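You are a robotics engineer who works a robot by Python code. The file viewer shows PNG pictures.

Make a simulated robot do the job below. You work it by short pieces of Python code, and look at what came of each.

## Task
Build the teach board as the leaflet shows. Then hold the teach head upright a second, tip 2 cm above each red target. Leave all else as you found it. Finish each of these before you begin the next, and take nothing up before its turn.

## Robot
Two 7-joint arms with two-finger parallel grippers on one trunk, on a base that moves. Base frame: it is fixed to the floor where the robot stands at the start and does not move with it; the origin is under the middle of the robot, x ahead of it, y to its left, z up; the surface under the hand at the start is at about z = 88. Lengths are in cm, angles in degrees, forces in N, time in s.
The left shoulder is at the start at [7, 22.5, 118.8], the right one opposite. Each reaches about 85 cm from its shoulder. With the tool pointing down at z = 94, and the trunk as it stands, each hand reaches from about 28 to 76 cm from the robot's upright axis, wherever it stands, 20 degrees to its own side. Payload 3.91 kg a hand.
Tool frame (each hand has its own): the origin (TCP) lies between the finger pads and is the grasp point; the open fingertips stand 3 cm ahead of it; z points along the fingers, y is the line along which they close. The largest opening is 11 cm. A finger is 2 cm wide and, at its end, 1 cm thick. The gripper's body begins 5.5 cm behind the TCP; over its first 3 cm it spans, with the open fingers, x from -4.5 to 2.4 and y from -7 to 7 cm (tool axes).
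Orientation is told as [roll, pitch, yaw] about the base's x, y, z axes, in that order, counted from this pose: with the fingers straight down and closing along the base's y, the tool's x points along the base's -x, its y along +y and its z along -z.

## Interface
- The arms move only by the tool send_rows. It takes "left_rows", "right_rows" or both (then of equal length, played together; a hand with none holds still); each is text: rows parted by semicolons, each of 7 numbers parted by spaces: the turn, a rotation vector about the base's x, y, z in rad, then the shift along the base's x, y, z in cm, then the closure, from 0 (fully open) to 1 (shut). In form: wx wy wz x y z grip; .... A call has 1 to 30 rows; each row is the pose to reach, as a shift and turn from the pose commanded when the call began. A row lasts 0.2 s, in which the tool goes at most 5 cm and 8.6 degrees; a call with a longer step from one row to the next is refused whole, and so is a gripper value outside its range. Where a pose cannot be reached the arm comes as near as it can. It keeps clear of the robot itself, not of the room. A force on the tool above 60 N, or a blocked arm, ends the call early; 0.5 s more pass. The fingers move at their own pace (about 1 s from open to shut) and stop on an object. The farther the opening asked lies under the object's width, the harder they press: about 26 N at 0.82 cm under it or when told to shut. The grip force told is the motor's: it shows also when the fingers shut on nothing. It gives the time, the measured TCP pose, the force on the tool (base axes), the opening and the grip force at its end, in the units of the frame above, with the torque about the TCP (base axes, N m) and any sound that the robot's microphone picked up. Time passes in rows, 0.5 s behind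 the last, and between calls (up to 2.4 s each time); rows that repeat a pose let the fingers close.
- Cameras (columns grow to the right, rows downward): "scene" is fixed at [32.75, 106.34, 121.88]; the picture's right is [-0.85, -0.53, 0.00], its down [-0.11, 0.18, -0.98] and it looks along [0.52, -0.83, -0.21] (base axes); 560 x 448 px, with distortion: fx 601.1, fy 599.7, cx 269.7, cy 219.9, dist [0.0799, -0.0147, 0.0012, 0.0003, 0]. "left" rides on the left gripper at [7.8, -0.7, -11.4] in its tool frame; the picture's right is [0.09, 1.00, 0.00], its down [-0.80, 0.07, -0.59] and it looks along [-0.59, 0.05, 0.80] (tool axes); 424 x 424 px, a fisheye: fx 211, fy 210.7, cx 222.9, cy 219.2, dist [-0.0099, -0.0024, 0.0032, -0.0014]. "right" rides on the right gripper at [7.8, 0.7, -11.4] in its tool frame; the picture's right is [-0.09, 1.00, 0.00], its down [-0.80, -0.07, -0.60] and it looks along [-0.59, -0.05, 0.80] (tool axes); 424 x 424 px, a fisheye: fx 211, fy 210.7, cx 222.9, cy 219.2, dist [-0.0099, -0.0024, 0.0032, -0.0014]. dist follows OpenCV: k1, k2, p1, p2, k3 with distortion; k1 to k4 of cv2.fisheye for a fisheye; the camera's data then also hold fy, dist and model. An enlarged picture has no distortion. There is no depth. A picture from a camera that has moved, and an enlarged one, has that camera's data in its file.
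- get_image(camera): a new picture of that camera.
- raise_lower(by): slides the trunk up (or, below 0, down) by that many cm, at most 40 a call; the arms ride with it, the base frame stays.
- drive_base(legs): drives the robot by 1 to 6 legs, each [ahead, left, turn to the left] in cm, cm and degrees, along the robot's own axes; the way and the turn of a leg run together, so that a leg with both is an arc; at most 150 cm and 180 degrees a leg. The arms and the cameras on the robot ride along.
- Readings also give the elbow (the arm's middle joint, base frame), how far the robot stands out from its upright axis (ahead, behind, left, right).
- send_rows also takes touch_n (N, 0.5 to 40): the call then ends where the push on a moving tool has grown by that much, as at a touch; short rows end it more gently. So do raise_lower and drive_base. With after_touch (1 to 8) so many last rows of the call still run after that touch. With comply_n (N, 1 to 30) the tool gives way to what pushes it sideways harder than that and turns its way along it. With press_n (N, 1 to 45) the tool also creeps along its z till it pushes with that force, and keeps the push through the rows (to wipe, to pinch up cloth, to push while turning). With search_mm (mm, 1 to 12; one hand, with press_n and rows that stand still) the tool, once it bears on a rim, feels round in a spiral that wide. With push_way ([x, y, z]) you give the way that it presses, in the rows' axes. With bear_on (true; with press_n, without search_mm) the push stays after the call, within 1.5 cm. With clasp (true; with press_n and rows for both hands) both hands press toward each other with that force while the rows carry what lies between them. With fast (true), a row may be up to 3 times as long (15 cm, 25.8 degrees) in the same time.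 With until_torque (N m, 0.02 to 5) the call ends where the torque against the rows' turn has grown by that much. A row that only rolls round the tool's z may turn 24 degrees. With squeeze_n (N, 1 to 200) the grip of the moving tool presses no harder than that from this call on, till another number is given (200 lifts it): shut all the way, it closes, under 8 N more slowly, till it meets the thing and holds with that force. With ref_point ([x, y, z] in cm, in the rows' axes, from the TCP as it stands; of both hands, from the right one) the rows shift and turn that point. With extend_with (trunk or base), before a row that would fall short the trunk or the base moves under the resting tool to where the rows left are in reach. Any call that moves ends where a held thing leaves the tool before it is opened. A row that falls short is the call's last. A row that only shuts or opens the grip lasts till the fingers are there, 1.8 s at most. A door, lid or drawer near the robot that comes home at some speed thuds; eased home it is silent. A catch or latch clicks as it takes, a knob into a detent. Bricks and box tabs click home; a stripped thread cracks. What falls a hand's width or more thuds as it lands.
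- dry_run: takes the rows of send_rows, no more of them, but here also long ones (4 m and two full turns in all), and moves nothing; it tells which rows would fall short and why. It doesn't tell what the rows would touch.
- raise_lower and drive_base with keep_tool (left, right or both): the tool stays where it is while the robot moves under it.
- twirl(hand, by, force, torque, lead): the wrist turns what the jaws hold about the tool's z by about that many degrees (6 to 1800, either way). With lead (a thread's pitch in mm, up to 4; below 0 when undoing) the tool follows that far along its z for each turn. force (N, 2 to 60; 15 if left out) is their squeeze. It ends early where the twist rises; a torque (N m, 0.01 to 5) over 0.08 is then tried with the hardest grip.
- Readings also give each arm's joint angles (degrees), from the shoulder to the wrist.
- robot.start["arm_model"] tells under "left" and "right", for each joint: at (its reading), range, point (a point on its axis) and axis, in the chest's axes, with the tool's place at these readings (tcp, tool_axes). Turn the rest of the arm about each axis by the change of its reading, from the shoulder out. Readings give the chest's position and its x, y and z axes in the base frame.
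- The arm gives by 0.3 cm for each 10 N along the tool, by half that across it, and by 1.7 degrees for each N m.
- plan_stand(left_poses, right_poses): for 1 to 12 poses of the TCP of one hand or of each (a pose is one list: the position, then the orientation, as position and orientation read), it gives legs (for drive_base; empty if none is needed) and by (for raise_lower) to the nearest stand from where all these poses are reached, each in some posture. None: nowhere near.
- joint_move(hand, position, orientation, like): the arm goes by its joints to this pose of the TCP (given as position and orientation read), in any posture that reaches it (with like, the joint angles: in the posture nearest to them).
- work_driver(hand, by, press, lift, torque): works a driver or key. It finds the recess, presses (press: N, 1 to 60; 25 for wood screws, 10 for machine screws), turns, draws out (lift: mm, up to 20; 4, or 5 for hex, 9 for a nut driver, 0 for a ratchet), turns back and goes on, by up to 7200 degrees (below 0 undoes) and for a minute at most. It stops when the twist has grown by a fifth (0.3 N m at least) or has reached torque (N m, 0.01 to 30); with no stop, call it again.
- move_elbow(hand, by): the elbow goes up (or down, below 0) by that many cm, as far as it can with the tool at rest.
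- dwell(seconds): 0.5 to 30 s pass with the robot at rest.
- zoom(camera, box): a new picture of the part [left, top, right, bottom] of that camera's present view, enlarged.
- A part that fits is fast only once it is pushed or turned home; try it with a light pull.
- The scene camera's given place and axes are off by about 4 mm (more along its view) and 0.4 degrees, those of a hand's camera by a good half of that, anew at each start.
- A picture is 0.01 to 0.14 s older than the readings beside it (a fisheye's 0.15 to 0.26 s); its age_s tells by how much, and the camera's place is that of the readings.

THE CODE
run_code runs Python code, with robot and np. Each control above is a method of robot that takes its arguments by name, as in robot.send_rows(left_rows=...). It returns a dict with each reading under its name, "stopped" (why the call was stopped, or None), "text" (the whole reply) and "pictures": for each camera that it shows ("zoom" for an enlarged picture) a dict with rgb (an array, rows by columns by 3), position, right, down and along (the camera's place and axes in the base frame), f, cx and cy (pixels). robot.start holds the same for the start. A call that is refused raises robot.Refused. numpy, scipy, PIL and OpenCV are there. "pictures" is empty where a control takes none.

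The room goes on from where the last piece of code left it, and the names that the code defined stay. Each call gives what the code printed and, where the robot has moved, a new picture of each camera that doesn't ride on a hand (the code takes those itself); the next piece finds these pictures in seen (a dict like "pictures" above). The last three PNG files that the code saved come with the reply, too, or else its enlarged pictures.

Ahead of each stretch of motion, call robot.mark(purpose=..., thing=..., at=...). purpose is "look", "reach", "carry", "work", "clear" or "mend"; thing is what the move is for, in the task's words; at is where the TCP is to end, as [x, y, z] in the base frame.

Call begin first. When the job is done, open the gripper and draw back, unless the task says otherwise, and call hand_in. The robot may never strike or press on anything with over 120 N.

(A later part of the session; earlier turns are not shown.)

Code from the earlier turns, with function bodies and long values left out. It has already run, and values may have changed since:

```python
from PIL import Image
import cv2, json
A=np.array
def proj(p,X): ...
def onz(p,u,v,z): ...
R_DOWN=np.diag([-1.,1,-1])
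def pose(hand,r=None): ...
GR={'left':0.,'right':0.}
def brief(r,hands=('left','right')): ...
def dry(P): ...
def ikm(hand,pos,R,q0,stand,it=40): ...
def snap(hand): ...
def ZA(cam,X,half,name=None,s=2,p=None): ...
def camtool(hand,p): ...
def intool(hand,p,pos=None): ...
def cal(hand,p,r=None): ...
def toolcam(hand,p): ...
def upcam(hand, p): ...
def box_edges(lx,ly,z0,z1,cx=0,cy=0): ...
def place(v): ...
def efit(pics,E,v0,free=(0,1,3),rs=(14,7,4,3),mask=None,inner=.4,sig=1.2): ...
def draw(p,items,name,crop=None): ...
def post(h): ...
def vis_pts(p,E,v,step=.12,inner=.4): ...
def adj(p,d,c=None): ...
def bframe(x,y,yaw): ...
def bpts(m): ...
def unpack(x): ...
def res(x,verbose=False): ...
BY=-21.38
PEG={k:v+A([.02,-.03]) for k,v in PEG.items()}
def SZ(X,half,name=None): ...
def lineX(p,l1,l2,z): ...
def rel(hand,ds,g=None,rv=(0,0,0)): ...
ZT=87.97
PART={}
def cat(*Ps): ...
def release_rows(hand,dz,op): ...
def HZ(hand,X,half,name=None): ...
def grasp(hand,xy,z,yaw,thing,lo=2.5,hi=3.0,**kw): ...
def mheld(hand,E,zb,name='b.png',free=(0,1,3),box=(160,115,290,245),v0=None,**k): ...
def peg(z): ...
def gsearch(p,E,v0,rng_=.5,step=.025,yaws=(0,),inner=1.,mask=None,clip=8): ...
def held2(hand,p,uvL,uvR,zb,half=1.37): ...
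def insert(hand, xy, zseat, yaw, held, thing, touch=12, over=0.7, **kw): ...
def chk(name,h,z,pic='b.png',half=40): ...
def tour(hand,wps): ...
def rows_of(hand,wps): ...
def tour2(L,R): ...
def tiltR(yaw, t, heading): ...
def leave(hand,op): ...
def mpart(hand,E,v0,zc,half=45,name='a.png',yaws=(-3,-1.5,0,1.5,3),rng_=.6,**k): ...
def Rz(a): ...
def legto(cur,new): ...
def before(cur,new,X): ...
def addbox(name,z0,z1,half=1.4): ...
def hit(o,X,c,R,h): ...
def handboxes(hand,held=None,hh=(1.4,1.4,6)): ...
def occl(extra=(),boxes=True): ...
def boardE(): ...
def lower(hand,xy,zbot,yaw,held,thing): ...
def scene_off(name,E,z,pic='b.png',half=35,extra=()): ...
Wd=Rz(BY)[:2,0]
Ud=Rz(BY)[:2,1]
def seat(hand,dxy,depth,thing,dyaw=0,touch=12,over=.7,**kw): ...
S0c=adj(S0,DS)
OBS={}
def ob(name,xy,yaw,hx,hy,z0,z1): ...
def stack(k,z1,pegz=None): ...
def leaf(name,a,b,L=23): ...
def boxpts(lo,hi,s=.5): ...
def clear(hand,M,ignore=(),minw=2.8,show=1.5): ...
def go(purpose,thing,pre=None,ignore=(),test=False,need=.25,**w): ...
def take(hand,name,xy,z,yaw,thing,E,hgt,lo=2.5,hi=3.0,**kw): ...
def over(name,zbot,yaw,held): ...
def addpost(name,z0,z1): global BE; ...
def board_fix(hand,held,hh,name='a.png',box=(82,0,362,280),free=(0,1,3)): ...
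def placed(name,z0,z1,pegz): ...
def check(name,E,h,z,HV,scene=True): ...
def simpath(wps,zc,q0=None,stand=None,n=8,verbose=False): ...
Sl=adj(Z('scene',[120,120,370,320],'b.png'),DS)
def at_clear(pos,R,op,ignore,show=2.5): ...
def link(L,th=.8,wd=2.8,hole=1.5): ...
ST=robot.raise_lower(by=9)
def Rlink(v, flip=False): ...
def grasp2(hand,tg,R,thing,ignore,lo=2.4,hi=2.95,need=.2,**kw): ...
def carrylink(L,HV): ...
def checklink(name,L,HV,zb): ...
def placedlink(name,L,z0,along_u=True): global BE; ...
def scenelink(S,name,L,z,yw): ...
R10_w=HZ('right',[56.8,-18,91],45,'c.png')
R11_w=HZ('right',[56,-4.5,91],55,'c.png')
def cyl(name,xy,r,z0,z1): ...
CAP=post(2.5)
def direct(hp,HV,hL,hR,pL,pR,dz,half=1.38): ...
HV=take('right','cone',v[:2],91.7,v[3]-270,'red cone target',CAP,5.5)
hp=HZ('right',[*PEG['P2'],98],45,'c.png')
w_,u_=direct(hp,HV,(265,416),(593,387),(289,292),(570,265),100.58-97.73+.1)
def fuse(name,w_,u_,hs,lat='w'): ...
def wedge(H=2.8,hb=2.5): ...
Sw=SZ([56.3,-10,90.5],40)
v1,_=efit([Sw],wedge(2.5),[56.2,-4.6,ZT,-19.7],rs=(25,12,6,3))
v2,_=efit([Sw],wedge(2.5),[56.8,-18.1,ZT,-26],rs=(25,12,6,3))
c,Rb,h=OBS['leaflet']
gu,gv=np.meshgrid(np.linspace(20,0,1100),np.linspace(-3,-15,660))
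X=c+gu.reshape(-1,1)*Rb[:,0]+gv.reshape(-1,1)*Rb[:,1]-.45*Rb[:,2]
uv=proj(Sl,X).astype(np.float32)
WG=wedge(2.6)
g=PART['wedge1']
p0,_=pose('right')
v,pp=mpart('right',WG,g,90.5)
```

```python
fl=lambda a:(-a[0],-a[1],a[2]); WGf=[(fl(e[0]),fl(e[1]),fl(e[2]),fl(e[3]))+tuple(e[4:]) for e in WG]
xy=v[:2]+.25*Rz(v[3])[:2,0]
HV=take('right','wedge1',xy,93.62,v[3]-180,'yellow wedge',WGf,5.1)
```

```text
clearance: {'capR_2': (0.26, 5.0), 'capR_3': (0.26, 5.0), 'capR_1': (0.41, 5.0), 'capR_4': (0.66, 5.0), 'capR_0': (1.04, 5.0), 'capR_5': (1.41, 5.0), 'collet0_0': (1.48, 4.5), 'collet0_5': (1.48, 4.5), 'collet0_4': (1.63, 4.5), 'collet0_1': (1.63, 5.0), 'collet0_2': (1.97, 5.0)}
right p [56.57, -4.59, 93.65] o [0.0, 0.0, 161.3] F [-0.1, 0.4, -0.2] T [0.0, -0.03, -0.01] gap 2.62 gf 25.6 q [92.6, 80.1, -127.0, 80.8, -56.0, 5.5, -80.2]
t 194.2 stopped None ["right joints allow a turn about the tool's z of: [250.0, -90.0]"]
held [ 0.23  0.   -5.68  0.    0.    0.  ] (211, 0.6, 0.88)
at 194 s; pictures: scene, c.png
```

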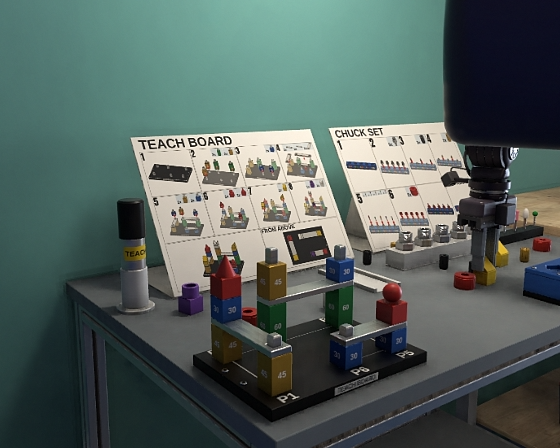

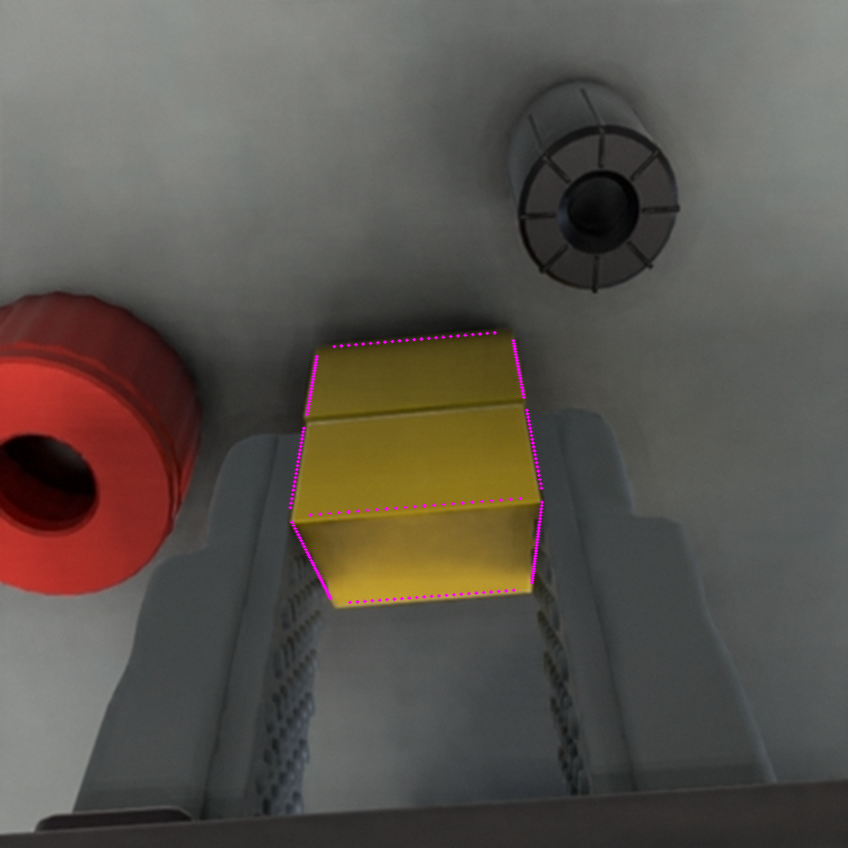

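```python
p0,_=pose('right'); yaw=BY-180; tg=over('P1',96.75,yaw,HV)
go('carry','yellow wedge',right=[([p0[0],p0[1],102],-199,None,3),([61,27,105.6],-200,None,5),([tg[0],tg[1],105.2],yaw,None,2),(tg,yaw,None)],ignore=('table',))
hp=HZ('right',[*PEG['P1'],95],45,'c.png'); scene_off('P1',CAP,96.75,extra=handboxes('right')[:2])
pg,bv=board_fix('right',HV,(1.4,1.4,5),free=(0,1,2,3)); t,R=pose('right'); d=(t+R@R_DOWN@HV[:3])[:2]-pg['P1']; print('held-peg w,u %.2f %.2f'%(d@Wd,d@Ud))
```

```text
clearance: {'P1_peg': (0.8, 19.0), 'capR_2': (0.83, 0.0), 'capR_3': (0.83, 0.0), 'capR_1': (1.01, 0.0), 'capR_4': (1.2, 0.0), 'collet0_4': (1.48, 1.8), 'collet0_5': (1.48, 1.8)}
right p [66.04, 52.64, 102.48] o [0.3, 0.0, 158.7] F [0.1, 0.5, -1.2] T [-0.01, 0.0, 0.03] gap 2.62 gf 26.1 q [96.3, 6.2, -111.5, 104.8, -68.5, 0.8, 17.8]
t 199.1 stopped None ["right joints allow a turn about the tool's z of: [160.0, -210.0]"]
scene: held part lies -0.03 along [-0.85 -0.53  0.  ] depth 0.17 (136, 0.2, 0.96)
board [ 66.93  42.11  89.41 -21.24   0.     0.  ] (1593, 0.48, 0.94)
held-peg w,u 0.12 -0.04
at 199 s; pictures: scene, c.png, b.png, a.png
```

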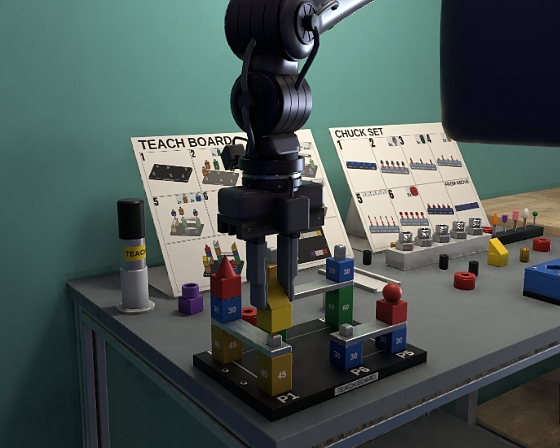

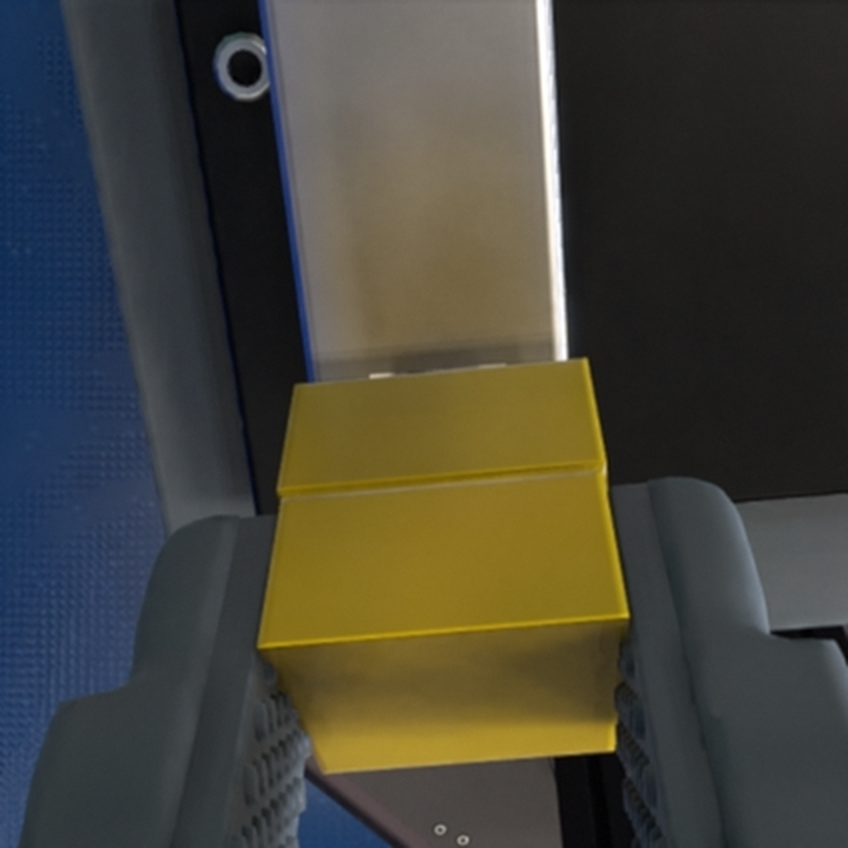

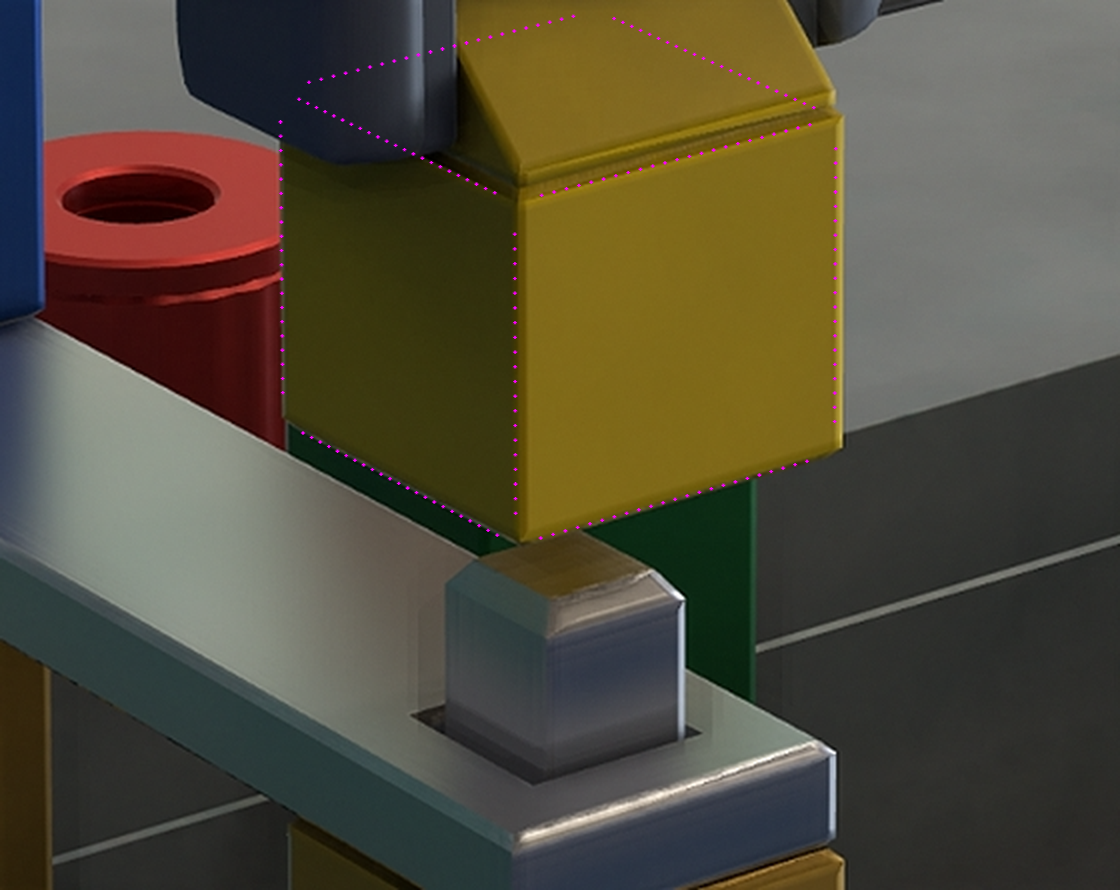

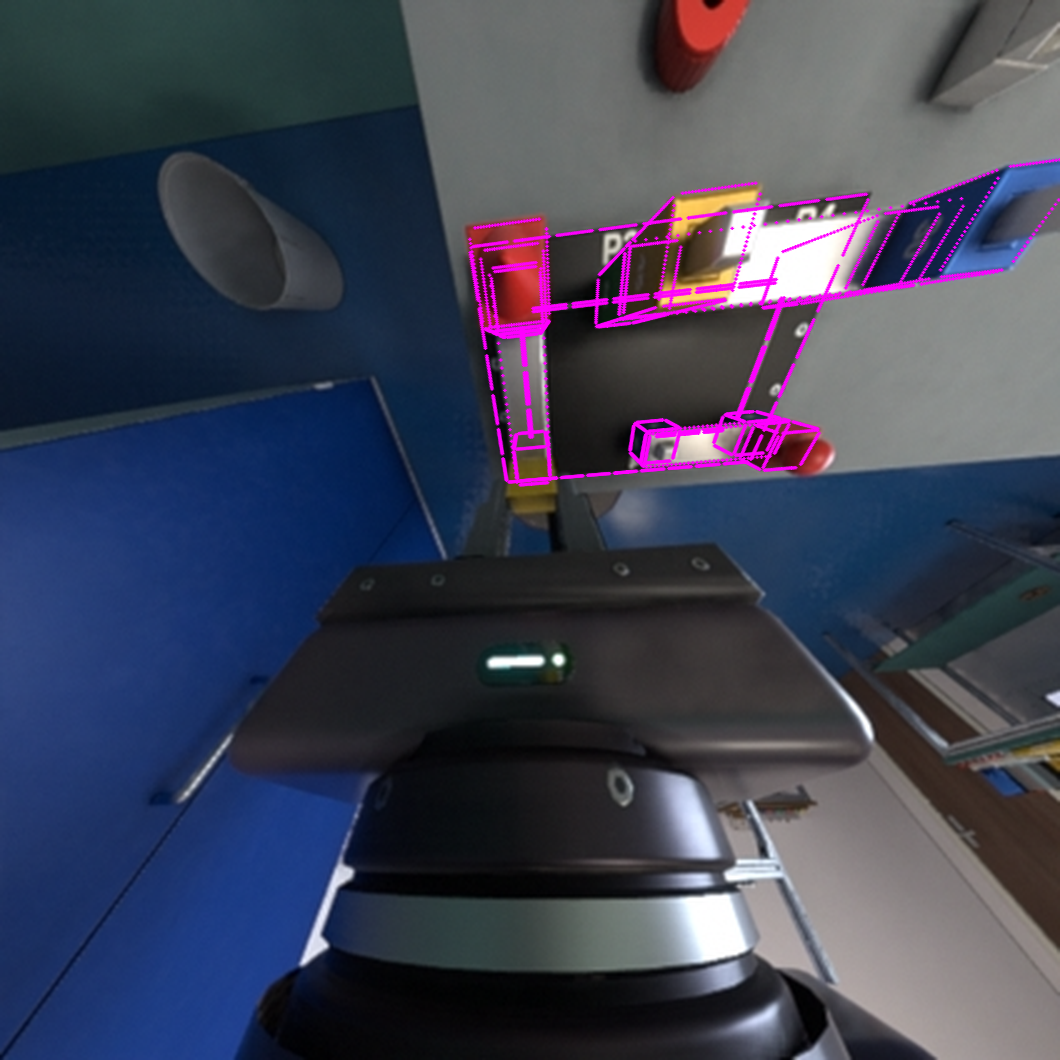

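```python
seat('right',-.06*Wd+.04*Ud,2.1,'yellow wedge onto P1',touch=9)
chk('P1',2.5,94.7);
```

```text
right p [65.93, 52.81, 100.54] o [0.1, -0.3, 158.7] F [-1.0, 0.8, 0.4] T [0.09, 0.09, -0.02] gap 2.62 gf 25.6 q [94.0, 5.4, -113.1, 103.0, -67.0, -1.0, 16.7]
t 201.0 stopped stopped in row 7 (right hand): the force on the tool changed by as much as was asked; the commanded pose now lies on the row's line, as far along as the tool got ["right joints allow a turn about the tool's z of: [160.0, -210.0]", "stopped in row 7 (right hand): the force on the tool changed by as much as was asked; the commanded pose now lies on the row's line, as far along as the tool got"]
sank 1.94 of 2.10
scene: dz -0.05 dx -0.01 (168, 0.46, 0.89)
at 201 s; pictures: scene, b.png
```

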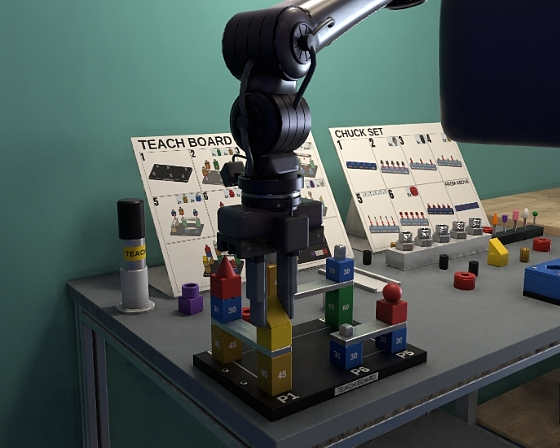

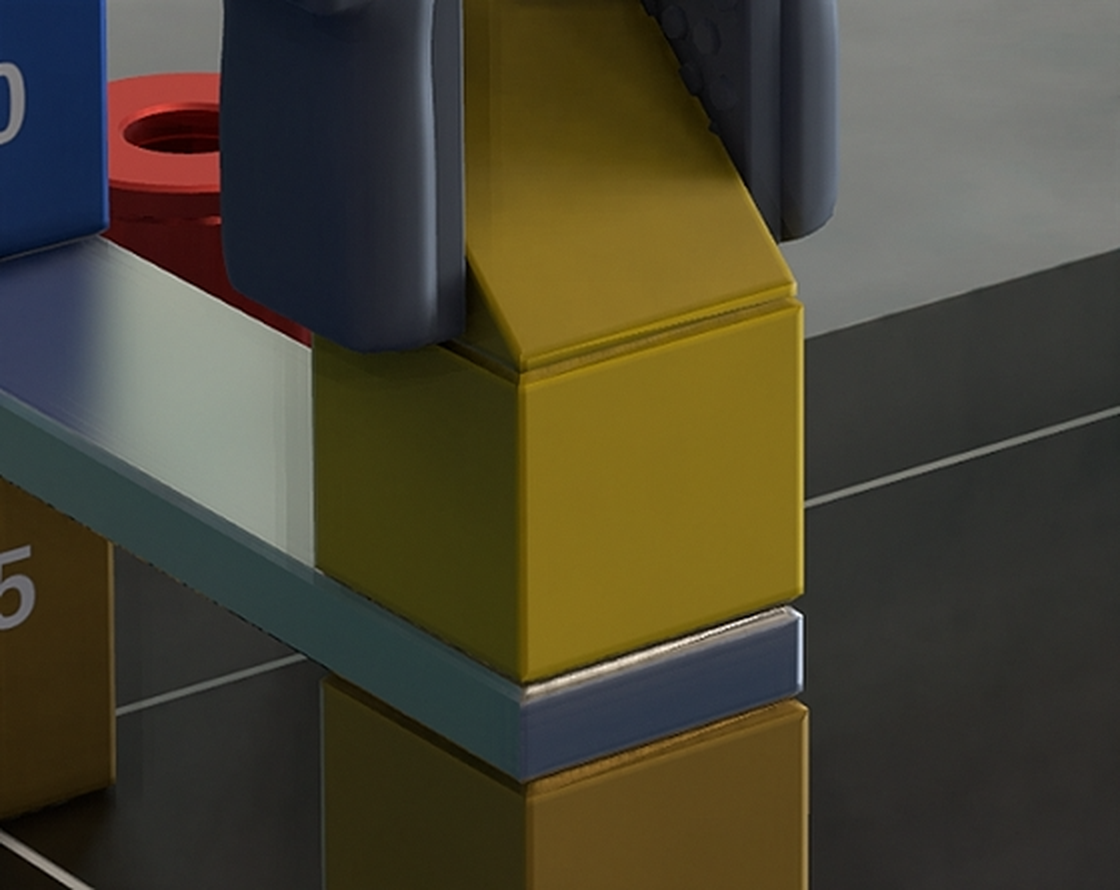

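```python
placed('P1',94.73,97.23,None); stack('P1',99.9)
g=PART['wedge2']; print(at_clear([g[0],g[1],91.9],g[3]-180,4.5,('wedge2','table')))
p0,_=pose('right')
go('reach','second yellow wedge',pre=leave('right',4.5),right=[([p0[0],p0[1],105.2],-201.3,None,1.5),([60.5,27,104],-200.5,None,8),([g[0],g[1],99.3],g[3]-180,None)])
v,pp=mpart('right',WG,g,90.5)
```

```text
{'collet3': 1.53}
clearance: {'P1': (0.71, 2.5), 'P1_peg': (1.44, 3.2)}
right p [56.68, -17.93, 99.29] o [0.0, 0.2, 159.8] F [0.4, 0.1, 0.6] T [-0.02, -0.03, 0.03] gap 4.49 gf 0.1 q [86.9, 68.5, -121.3, 41.6, -64.3, 24.1, -101.9]
t 207.0 stopped None ["right joints allow a turn about the tool's z of: [300.0, -80.0]"]
fit [ 56.95 -17.89  87.97 -18.57   0.     0.  ] (211, 0.61, 0.97)
at 207 s; pictures: scene, a.png
```

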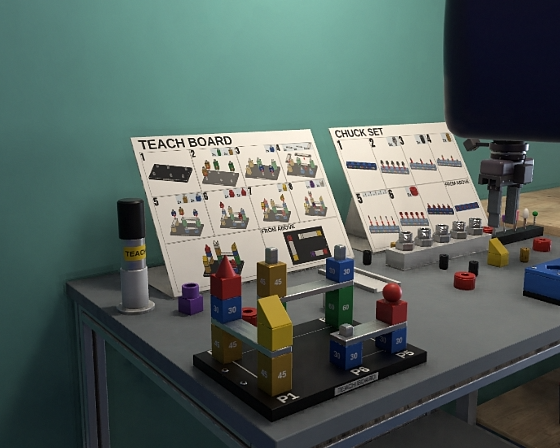

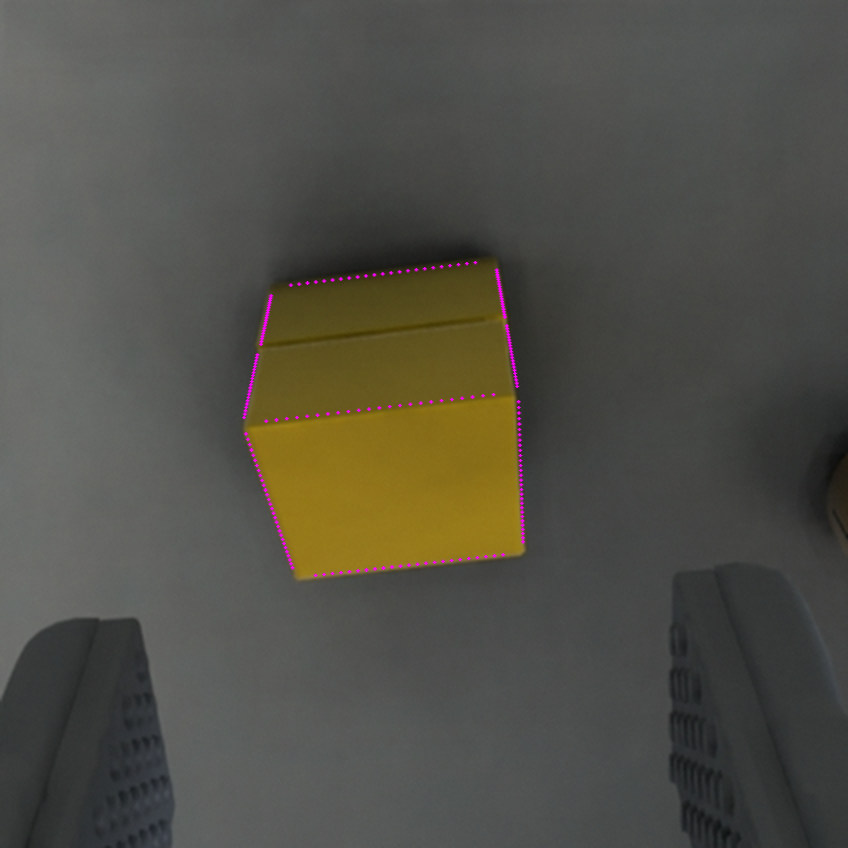

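```python
import inspect
print(v)
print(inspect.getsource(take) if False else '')
HV=take('right','wedge2',v[:2],91.9,v[3]-180,'second yellow wedge',WGf,5.1)
print(HV); brief(ST) if False else None
print(pose('right'))
```

```text
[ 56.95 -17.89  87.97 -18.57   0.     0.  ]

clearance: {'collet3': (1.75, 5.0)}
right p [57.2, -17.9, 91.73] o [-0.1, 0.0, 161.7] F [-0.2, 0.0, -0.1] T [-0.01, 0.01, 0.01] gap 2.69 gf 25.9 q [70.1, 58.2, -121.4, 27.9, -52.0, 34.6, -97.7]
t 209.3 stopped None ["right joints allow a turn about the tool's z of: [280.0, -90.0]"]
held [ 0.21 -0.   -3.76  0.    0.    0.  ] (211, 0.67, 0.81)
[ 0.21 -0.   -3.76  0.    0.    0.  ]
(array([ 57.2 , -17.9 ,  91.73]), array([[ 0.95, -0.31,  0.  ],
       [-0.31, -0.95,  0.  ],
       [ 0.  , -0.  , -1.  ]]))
at 209 s; pictures: scene, c.png
```

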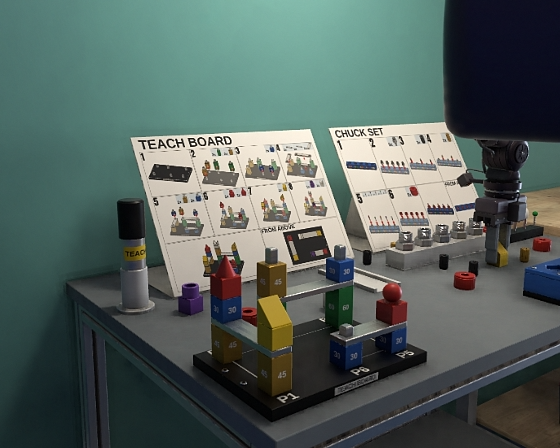

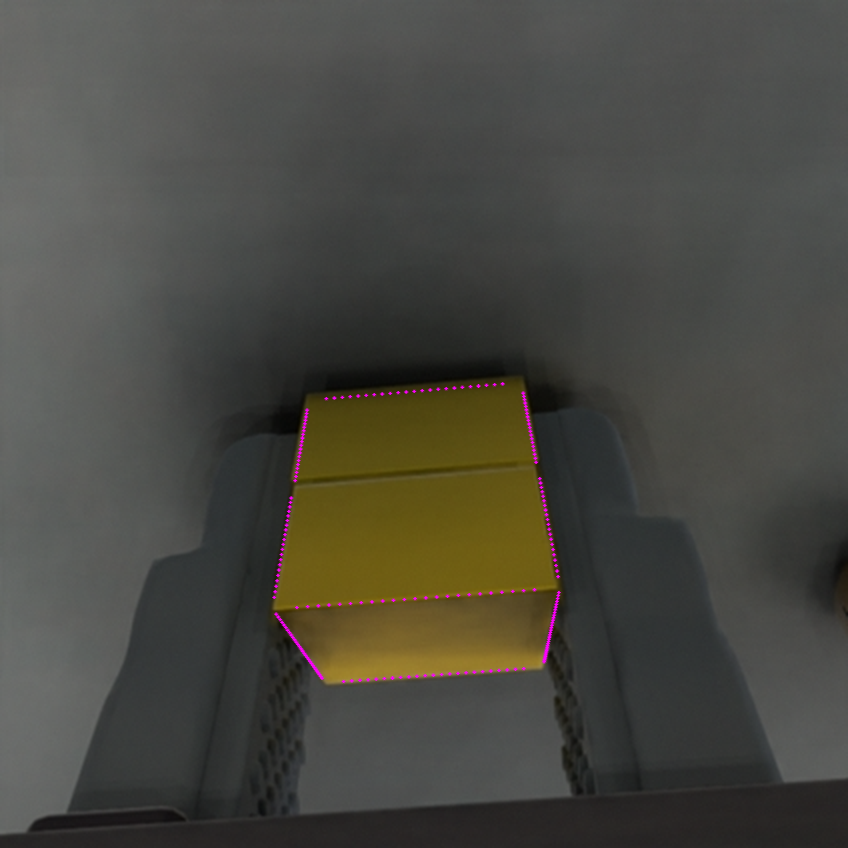

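```python
from PIL import Image
r=robot.zoom(camera='scene',box=[240,175,335,245]); Image.fromarray(r['pictures']['zoom']['rgb']).save('a.png')
r=robot.zoom(camera='scene',box=[250,215,345,285]); Image.fromarray(r['pictures']['zoom']['rgb']).save('b.png')
r=robot.zoom(camera='scene',box=[170,220,270,300]); Image.fromarray(r['pictures']['zoom']['rgb']).save('c.png')
print(OBS.keys() if hasattr(OBS,'keys') else OBS)
```

```text
dict_keys(['vee', 'purple', 'table', 'board', 'P1_peg', 'P2_peg', 'P3_peg', 'P4_peg', 'P5_peg', 'P6_peg', 'P3', 'P4', 'P1', 'teach', 'collet1', 'chuckblock', 'steelbar', 'leaflet', 'leaflet2', 'P2', 'P6', 'P5', 'railA', 'railB', 'rackfloor', 'collet2', 'L56', 'L12', 'L34', 'collet3', 'capR_0', 'capR_1', 'capR_2', 'capR_3', 'capR_4', 'capR_5', 'collet0_0', 'collet0_1', 'collet0_2', 'collet0_3', 'collet0_4', 'collet0_5', 'capL_0', 'capL_1', 'capL_2', 'capL_3', 'capL_4', 'capL_5'])
at 209 s; pictures: a.png, b.png, c.png
```

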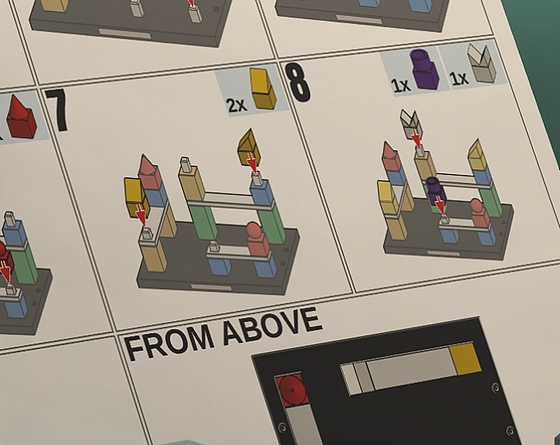

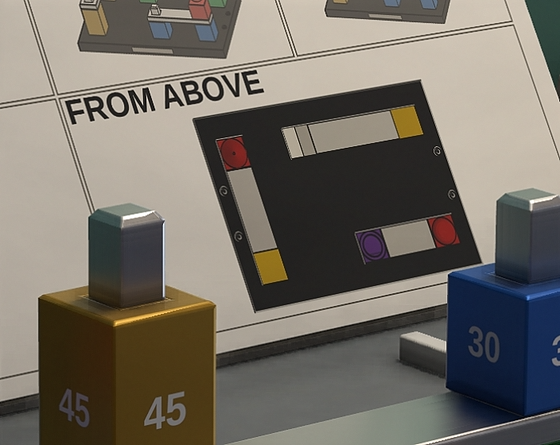

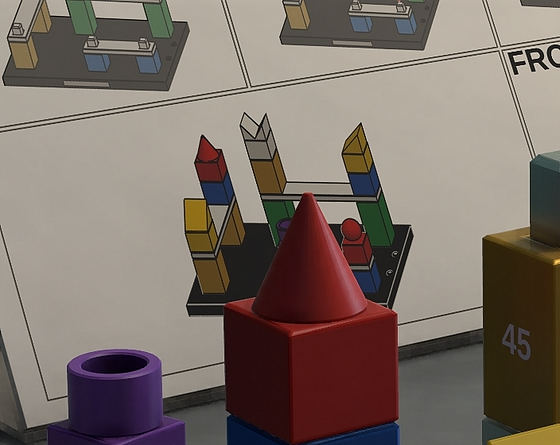

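```python
yaw=BY-270
tg=over('P4',102.05,yaw,HV); print(tg)
p,R=pose('right')
wp=[((p[0],p[1],99.5),-198.3,None,4),((62.5,5,108.5),-245,None,10),((tg[0],tg[1]-0.5,108.3),yaw,None,1.5),(tg,yaw,None)]
go('carry','second yellow wedge',right=wp,test=True,ignore=('P4_peg',))
```

```text
[ 68.06  31.5  105.81]
clearance: {'table': (-0.0, 0.0)}
18 rows every row is in reach
at 209 s; pictures: scene
```

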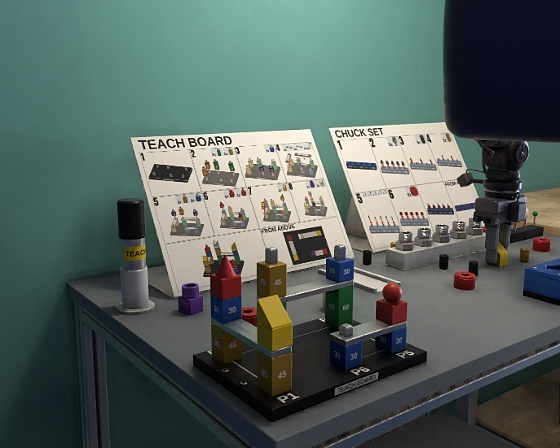

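```python
go('carry','second yellow wedge',right=wp,ignore=('P4_peg',))
hp=HZ('right',[*PEG['P4'],101.5],45,'c.png')
o=scene_off('P4',WG,102.05,extra=handboxes('right')[:2]) if False else None
sp=SZ([*PEG['P4'],101.5],28,'b.png')
```

```text
clearance: {'table': (-0.0, 0.0)}
Traceback (most recent call last):
  File "code104", line 1, in <module>
    go('carry','second yellow wedge',right=wp,ignore=('P4_peg',))
    ~~^^^^^^^^^^^^^^^^^^^^^^^^^^^^^^^^^^^^^^^^^^^^^^^^^^^^^^^^^^^
  File "code50", line 54, in go
    assert c>need,'clearance'
           ^^^^^^
AssertionError: clearance
at 209 s; pictures: scene
```

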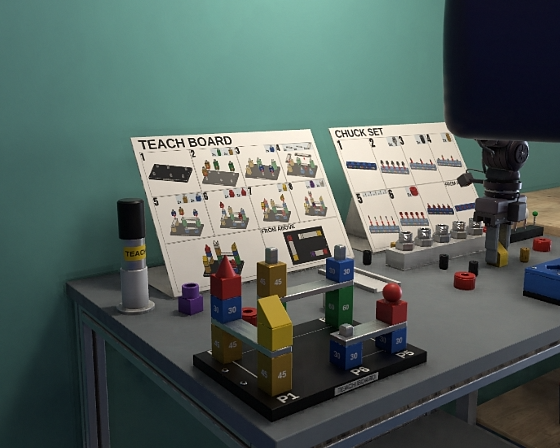

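```python
go('carry','second yellow wedge',right=wp,ignore=('P4_peg','table'))
hp=HZ('right',[*PEG['P4'],101.5],45,'c.png')
sp=SZ([*PEG['P4'],101.5],28,'b.png')
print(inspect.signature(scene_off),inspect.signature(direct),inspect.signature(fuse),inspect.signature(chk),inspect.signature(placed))
```

```text
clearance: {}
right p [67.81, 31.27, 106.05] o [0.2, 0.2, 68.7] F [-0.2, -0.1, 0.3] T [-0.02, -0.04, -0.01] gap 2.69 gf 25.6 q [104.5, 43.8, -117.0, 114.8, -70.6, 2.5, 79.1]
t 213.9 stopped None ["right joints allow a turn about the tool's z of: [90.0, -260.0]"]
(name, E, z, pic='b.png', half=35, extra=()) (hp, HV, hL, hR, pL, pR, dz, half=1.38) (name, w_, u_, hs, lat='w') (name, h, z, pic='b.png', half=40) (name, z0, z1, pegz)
at 214 s; pictures: scene, c.png, b.png
```

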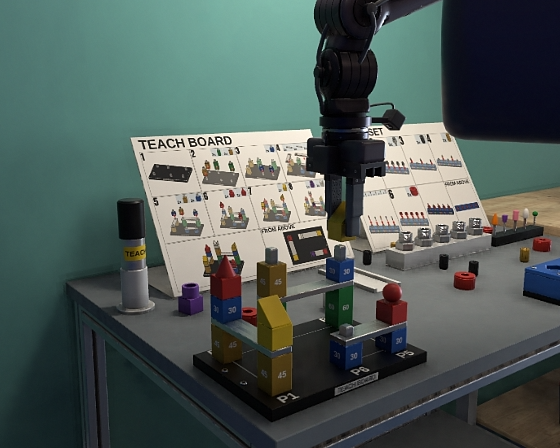

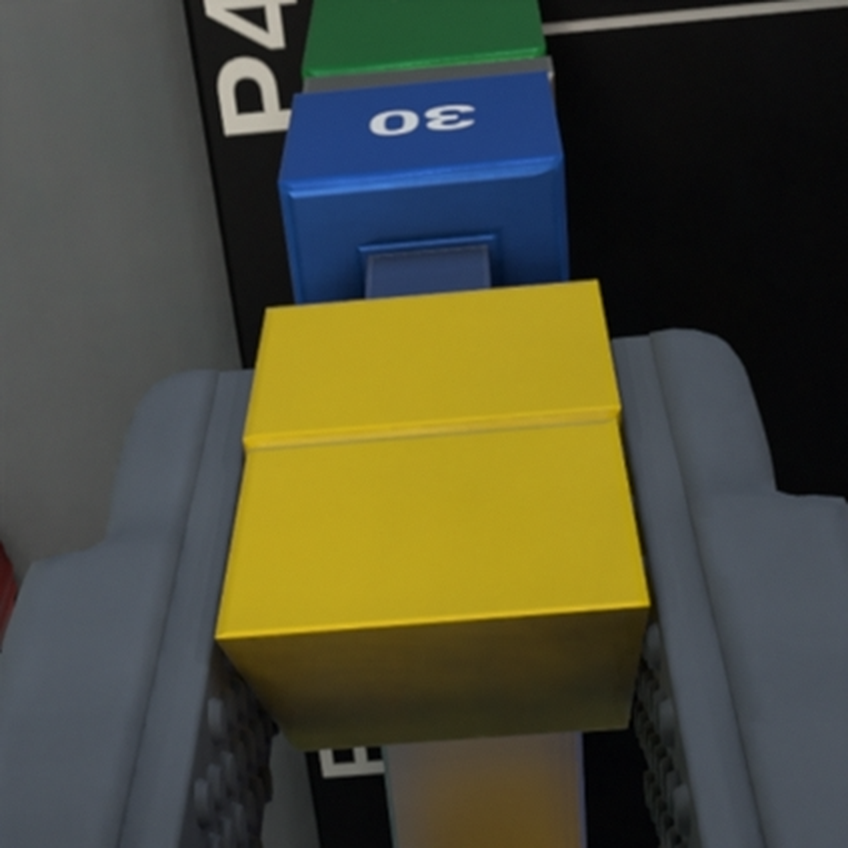

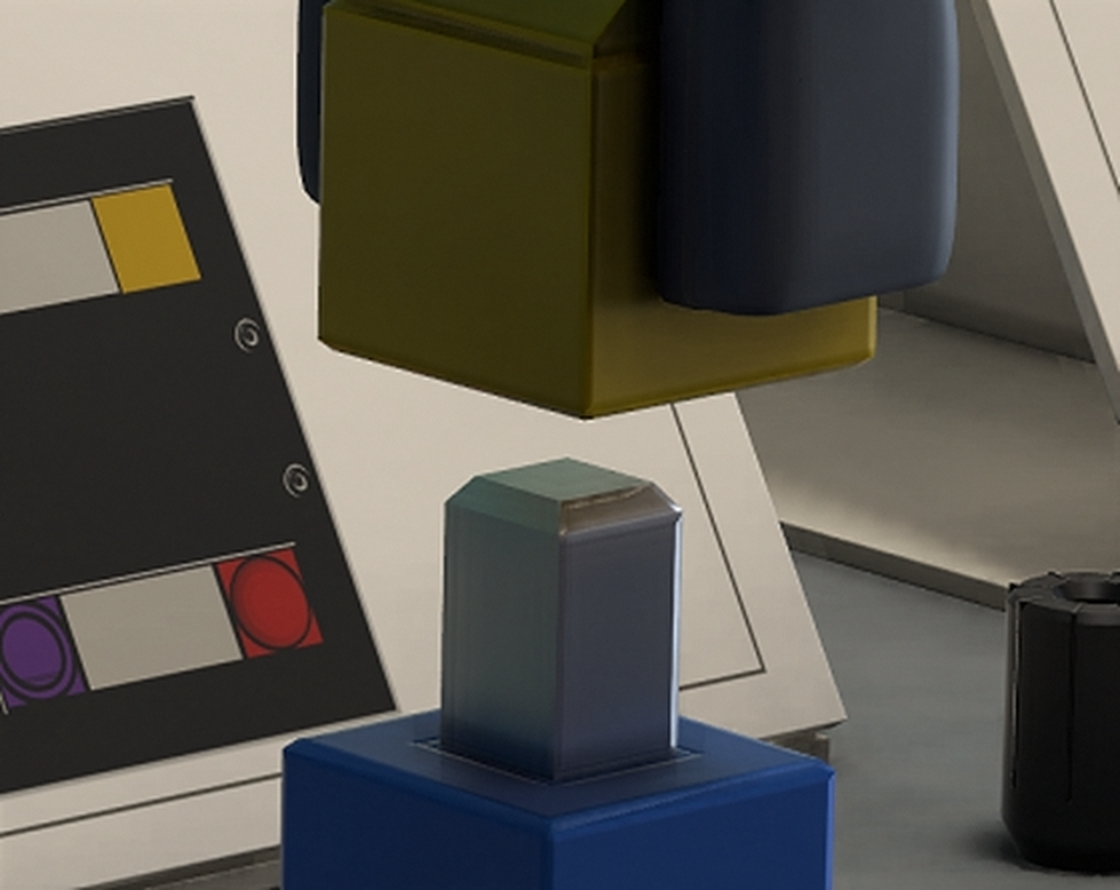

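```python
w_,u_=direct(hp,HV,(266,308),(598,280),(280,185),(562,157),pose('right')[0][2]+HV[2]-99.23)
c=fuse('P4',w_,u_,0.25); print(c)
```

```text
widths 2.82 2.77 direct w,u -0.08 -0.00 yaw -0.7
hand predicts 0.06 scene 0.25 fused [-0.11 -0.19]
[0.17 0.14]
at 214 s; pictures: none, as the robot has not moved
```

```python
c=fuse('P4',w_,u_,0.19); print(c)
r=seat('right',c,3.0,'second yellow wedge',dyaw=0.3,touch=10)
S=chk('P4',2.5,99.23)
```

```text
hand predicts 0.06 scene 0.19 fused [-0.1  -0.13]
[0.14 0.09]
right p [67.89, 31.32, 103.18] o [0.4, 0.2, 68.7] F [-0.3, 1.1, -0.6] T [-0.01, 0.0, 0.01] gap 2.69 gf 25.7 q [101.9, 42.1, -119.5, 112.4, -67.1, 0.3, 78.2]
t 216.2 stopped stopped in row 9 (right hand): the force on the tool changed by as much as was asked; the commanded pose now lies on the row's line, as far along as the tool got ["right joints allow a turn about the tool's z of: [100.0, -260.0]", "stopped in row 9 (right hand): the force on the tool changed by as much as was asked; the commanded pose now lies on the row's line, as far along as the tool got"]
sank 2.87 of 3.00
scene: dz -0.00 dx 0.01 (149, 0.39, 0.95)
at 216 s; pictures: scene, b.png
```

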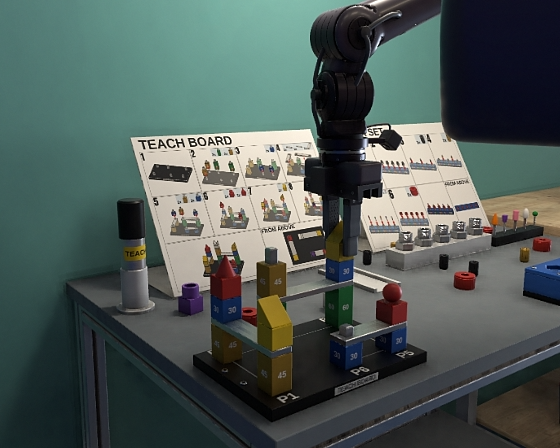

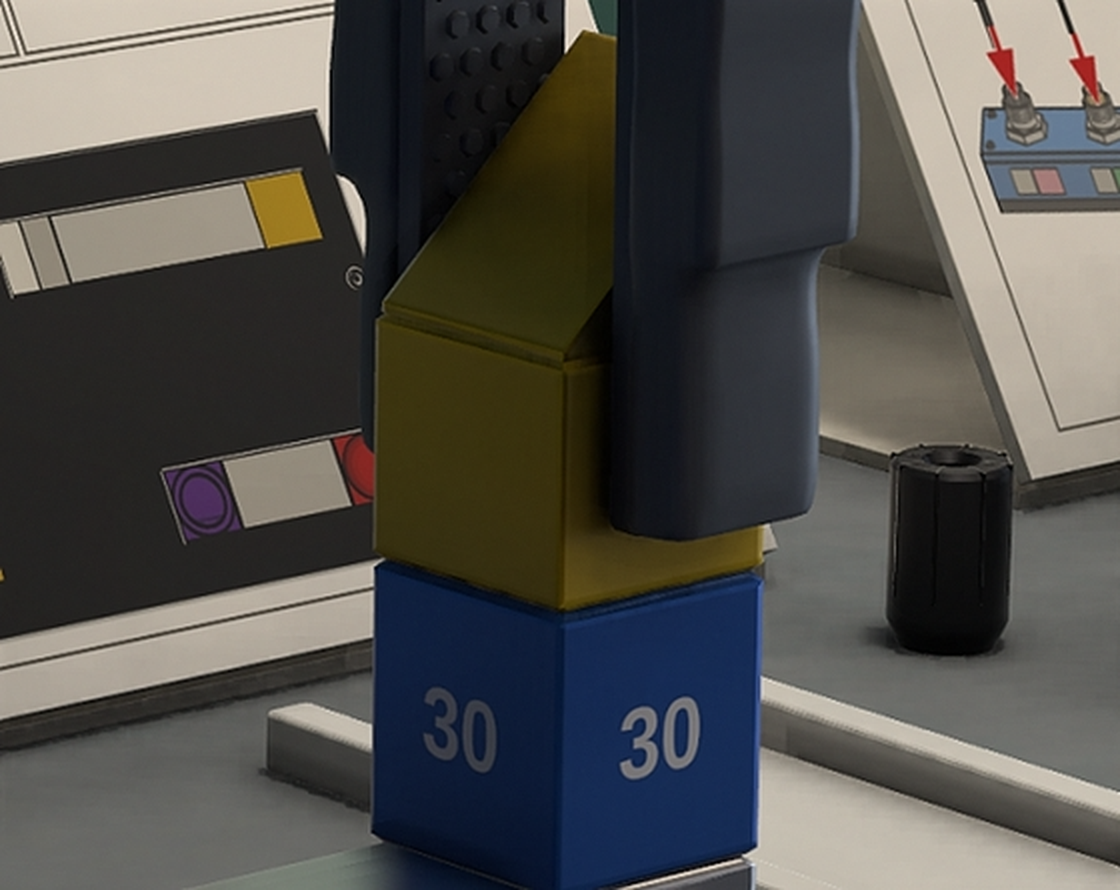

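```python
placed('P4',99.23,104.4,None)
print(PART['vee'],PART['purple'])
for y in (-119.9,-209.9,-299.9):
    for z in (91.7,99):
        print(y,z,at_clear((73.21,22.59,z),y,4.5,('vee','table')))
for y in (-111.4,-201.4,-291.4):
    print('P3',y,at_clear((*PEG['P3'],104.5),y,4.5,('P3','P3_peg')))
for y in (-111.4,-201.4,-291.4):
    print('P6',y,at_clear((*PEG['P6'],97.0),y,4.5,('P6','P6_peg','L56')))
hp=HZ('right',[73.21,22.59,90],45,'c.png')
```

```text
[ 73.21  22.59  87.97 -29.92   0.     0.  ] [92.47 36.34 87.97 -7.8   0.    0.  ]
-119.9 91.7 {'P4_peg': 2.0, 'P4': 1.15, 'L34': 2.06}
-119.9 99 {'P4': 1.82}
-209.9 91.7 {}
-209.9 99 {}
-299.9 91.7 {'P4_peg': 0.83, 'P4': -0.1, 'L34': 1.05}
-299.9 99 {'P4_peg': 1.31, 'P4': 0.4}
P3 -111.4 {}
P3 -201.4 {}
P3 -291.4 {}
P6 -111.4 {'P3': 2.39}
P6 -201.4 {}
P6 -291.4 {'P3_peg': 2.4, 'P3': 2.38}
at 216 s; pictures: c.png
```

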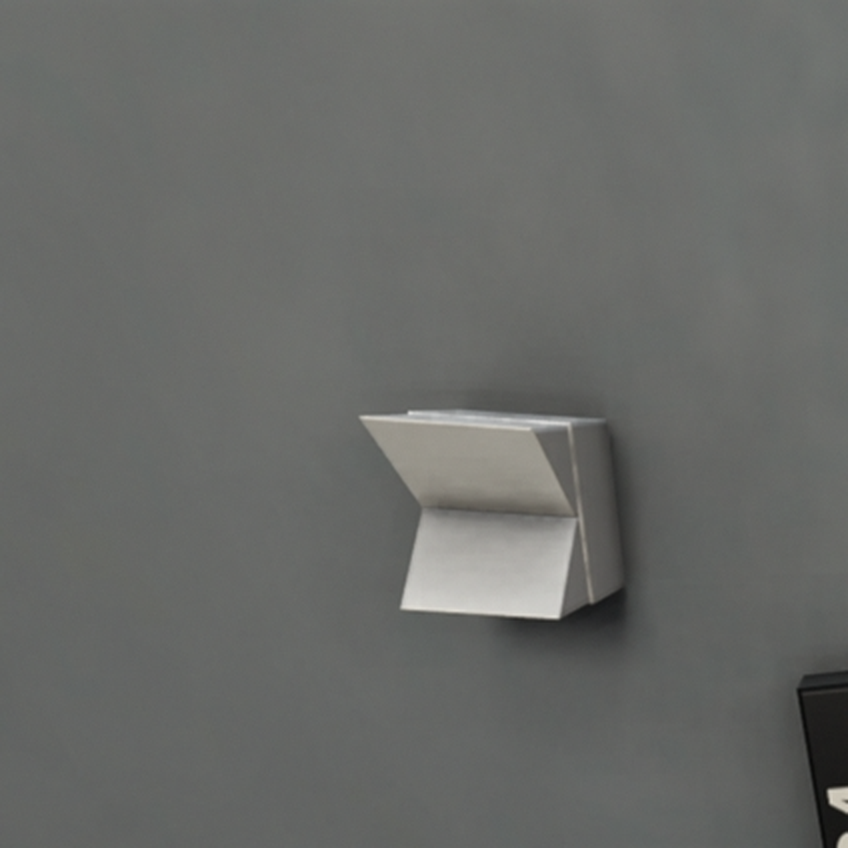

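```python
p,R=pose('right')
g0=GR['right']
pre=leave('right',4.5)
wp=[((p[0],p[1],109.5),-291.4,None,1.5),((73.2,22.6,109.0),-225,None,4),((73.21,22.59,99.0),-209.9,None)]
go('reach','white V',pre=pre,right=wp,ignore=('P4_peg',),test=True)
GR['right']=g0
```

```text
clearance: {'P4': (0.74, 2.0)}
16 rows every row is in reach
at 216 s; pictures: scene
```

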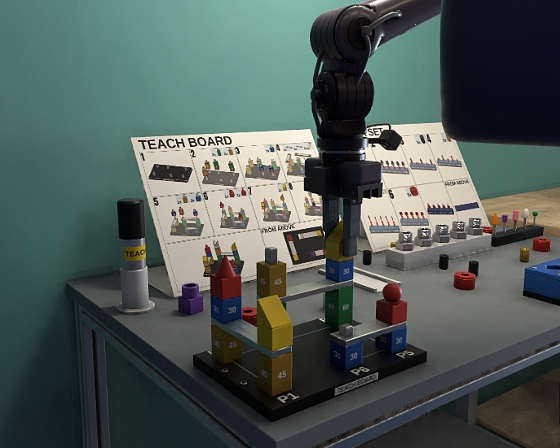

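```python
pre=leave('right',4.5)
go('reach','white V',pre=pre,right=wp,ignore=('P4_peg',))
print(type(CAP),np.shape(CAP))
v,pp=mpart('right',CAP,PART['vee'],90)
```

```text
clearance: {'P4': (0.74, 2.0)}
right p [73.33, 22.96, 98.97] o [0.1, 0.0, 150.1] F [-0.4, -0.1, -0.1] T [-0.02, 0.0, -0.02] gap 4.49 gf 0.1 q [99.0, 43.1, -125.4, 94.4, -60.3, 4.3, -21.0]
t 220.5 stopped None ["right joints allow a turn about the tool's z of: [200.0, -160.0]"]
Traceback (most recent call last):
  File "code111", line 3, in <module>
    print(type(CAP),np.shape(CAP))
                    ~~~~~~~~^^^^^
ValueError: setting an array element with a sequence. The requested array has an inhomogeneous shape after 2 dimensions. The detected shape was (12, 5) + inhomogeneous part.
at 220 s; pictures: scene
```

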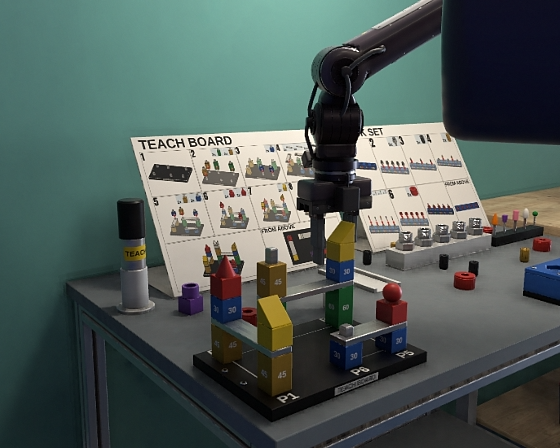

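```python
print(CAP[0])
v,pp=mpart('right',CAP,PART['vee'],90)
```

```text
((1.4, 1.4, 0), (-1.4, 1.4, 0), (0, 1, 0), (0, 0, -1), 'bot')
fit [ 73.23  22.57  87.97 -33.03   0.     0.  ] (106, 0.45, 0.86)
at 220 s; pictures: a.png
```

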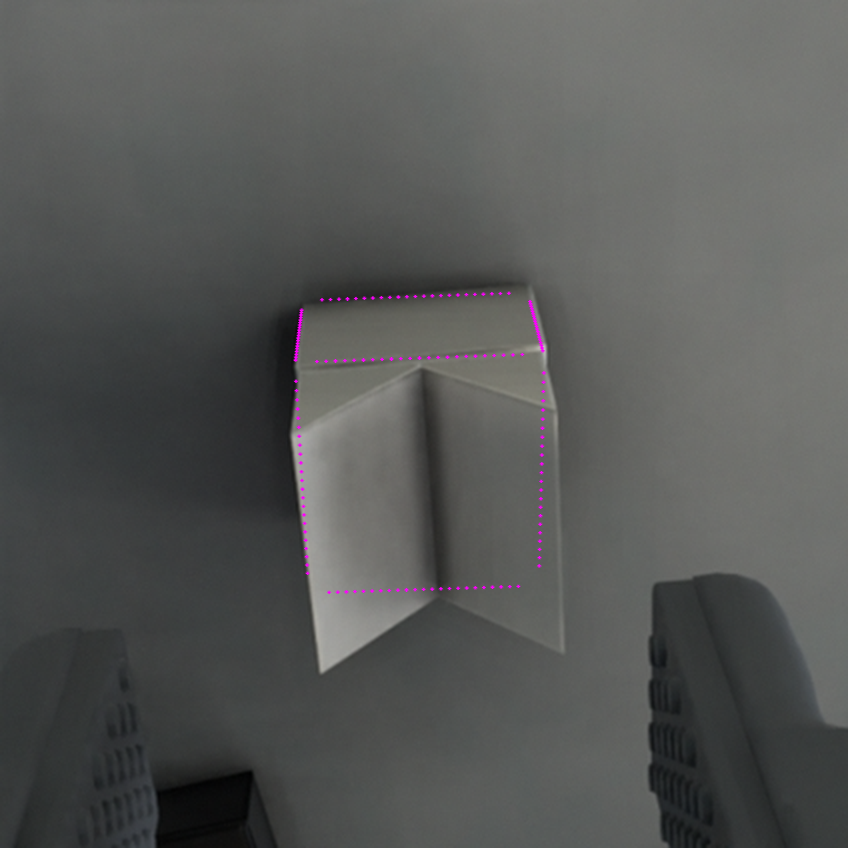

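```python
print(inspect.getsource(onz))
for z in (92.3,92.5,92.7):
    Q=A([onz(pp,u,z) for u in [(292,435),(321,673),(564,653),(556,411)]]) if True else None
    print(z,Q[:,:2].mean(0),[round(np.linalg.norm(Q[i]-Q[(i+1)%4]),2) for i in range(4)],[round(np.degrees(np.arctan2(*(Q[a]-Q[b])[[1,0]])),1) for a,b in ((0,1),(3,2))])
Q=A([onz(pp,u,90.45) for u in [(296,368),(546,346)]]); print(Q,np.linalg.norm(Q[0]-Q[1]),np.degrees(np.arctan2(*(Q[0]-Q[1])[[1,0]]))-90)
Q=A([onz(pp,u,90.5) for u in [(421,367),(440,597)]]); print(Q.mean(0),np.linalg.norm(Q[0]-Q[1]),np.degrees(np.arctan2(*(Q[0]-Q[1])[[1,0]])))
```

```text
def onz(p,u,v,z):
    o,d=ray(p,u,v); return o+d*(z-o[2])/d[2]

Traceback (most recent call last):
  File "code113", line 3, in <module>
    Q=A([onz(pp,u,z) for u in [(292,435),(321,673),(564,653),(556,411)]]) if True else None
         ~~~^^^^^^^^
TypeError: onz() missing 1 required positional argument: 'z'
at 220 s; pictures: none, as the robot has not moved
```

```python
for z in (92.3,92.5,92.7):
    Q=A([onz(pp,*u,z) for u in [(292,435),(321,673),(564,653),(556,411)]])
    print(z,Q[:,:2].mean(0),[round(np.linalg.norm(Q[i]-Q[(i+1)%4]),2) for i in range(4)],[round(np.degrees(np.arctan2(*(Q[a]-Q[b])[[1,0]])),1) for a,b in ((0,1),(3,2))])
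Q=A([onz(pp,*u,90.45) for u in [(296,368),(546,346)]]); print(Q,np.linalg.norm(Q[0]-Q[1]),np.degrees(np.arctan2(*(Q[0]-Q[1])[[1,0]]))-90)
Q=A([onz(pp,*u,90.5) for u in [(421,367),(440,597)]]); print(Q.mean(0),np.linalg.norm(Q[0]-Q[1]),np.degrees(np.arctan2(*(Q[0]-Q[1])[[1,0]])))
```

```text
92.3 [73.09 22.55] [np.float64(2.74), np.float64(2.75), np.float64(2.74), np.float64(2.75)] [np.float64(-29.7), np.float64(-29.5)]
92.5 [73.16 22.51] [np.float64(2.7), np.float64(2.72), np.float64(2.71), np.float64(2.72)] [np.float64(-29.7), np.float64(-29.5)]
92.7 [73.24 22.47] [np.float64(2.67), np.float64(2.69), np.float64(2.68), np.float64(2.68)] [np.float64(-29.7), np.float64(-29.5)]
[[75.08 23.01 90.45]
 [73.67 20.58 90.45]] 2.804079680164788 -30.0147237933475
[73.09 22.52 90.5 ] 2.7649262394032577 -29.26879758619924
at 220 s; pictures: none, as the robot has not moved
```

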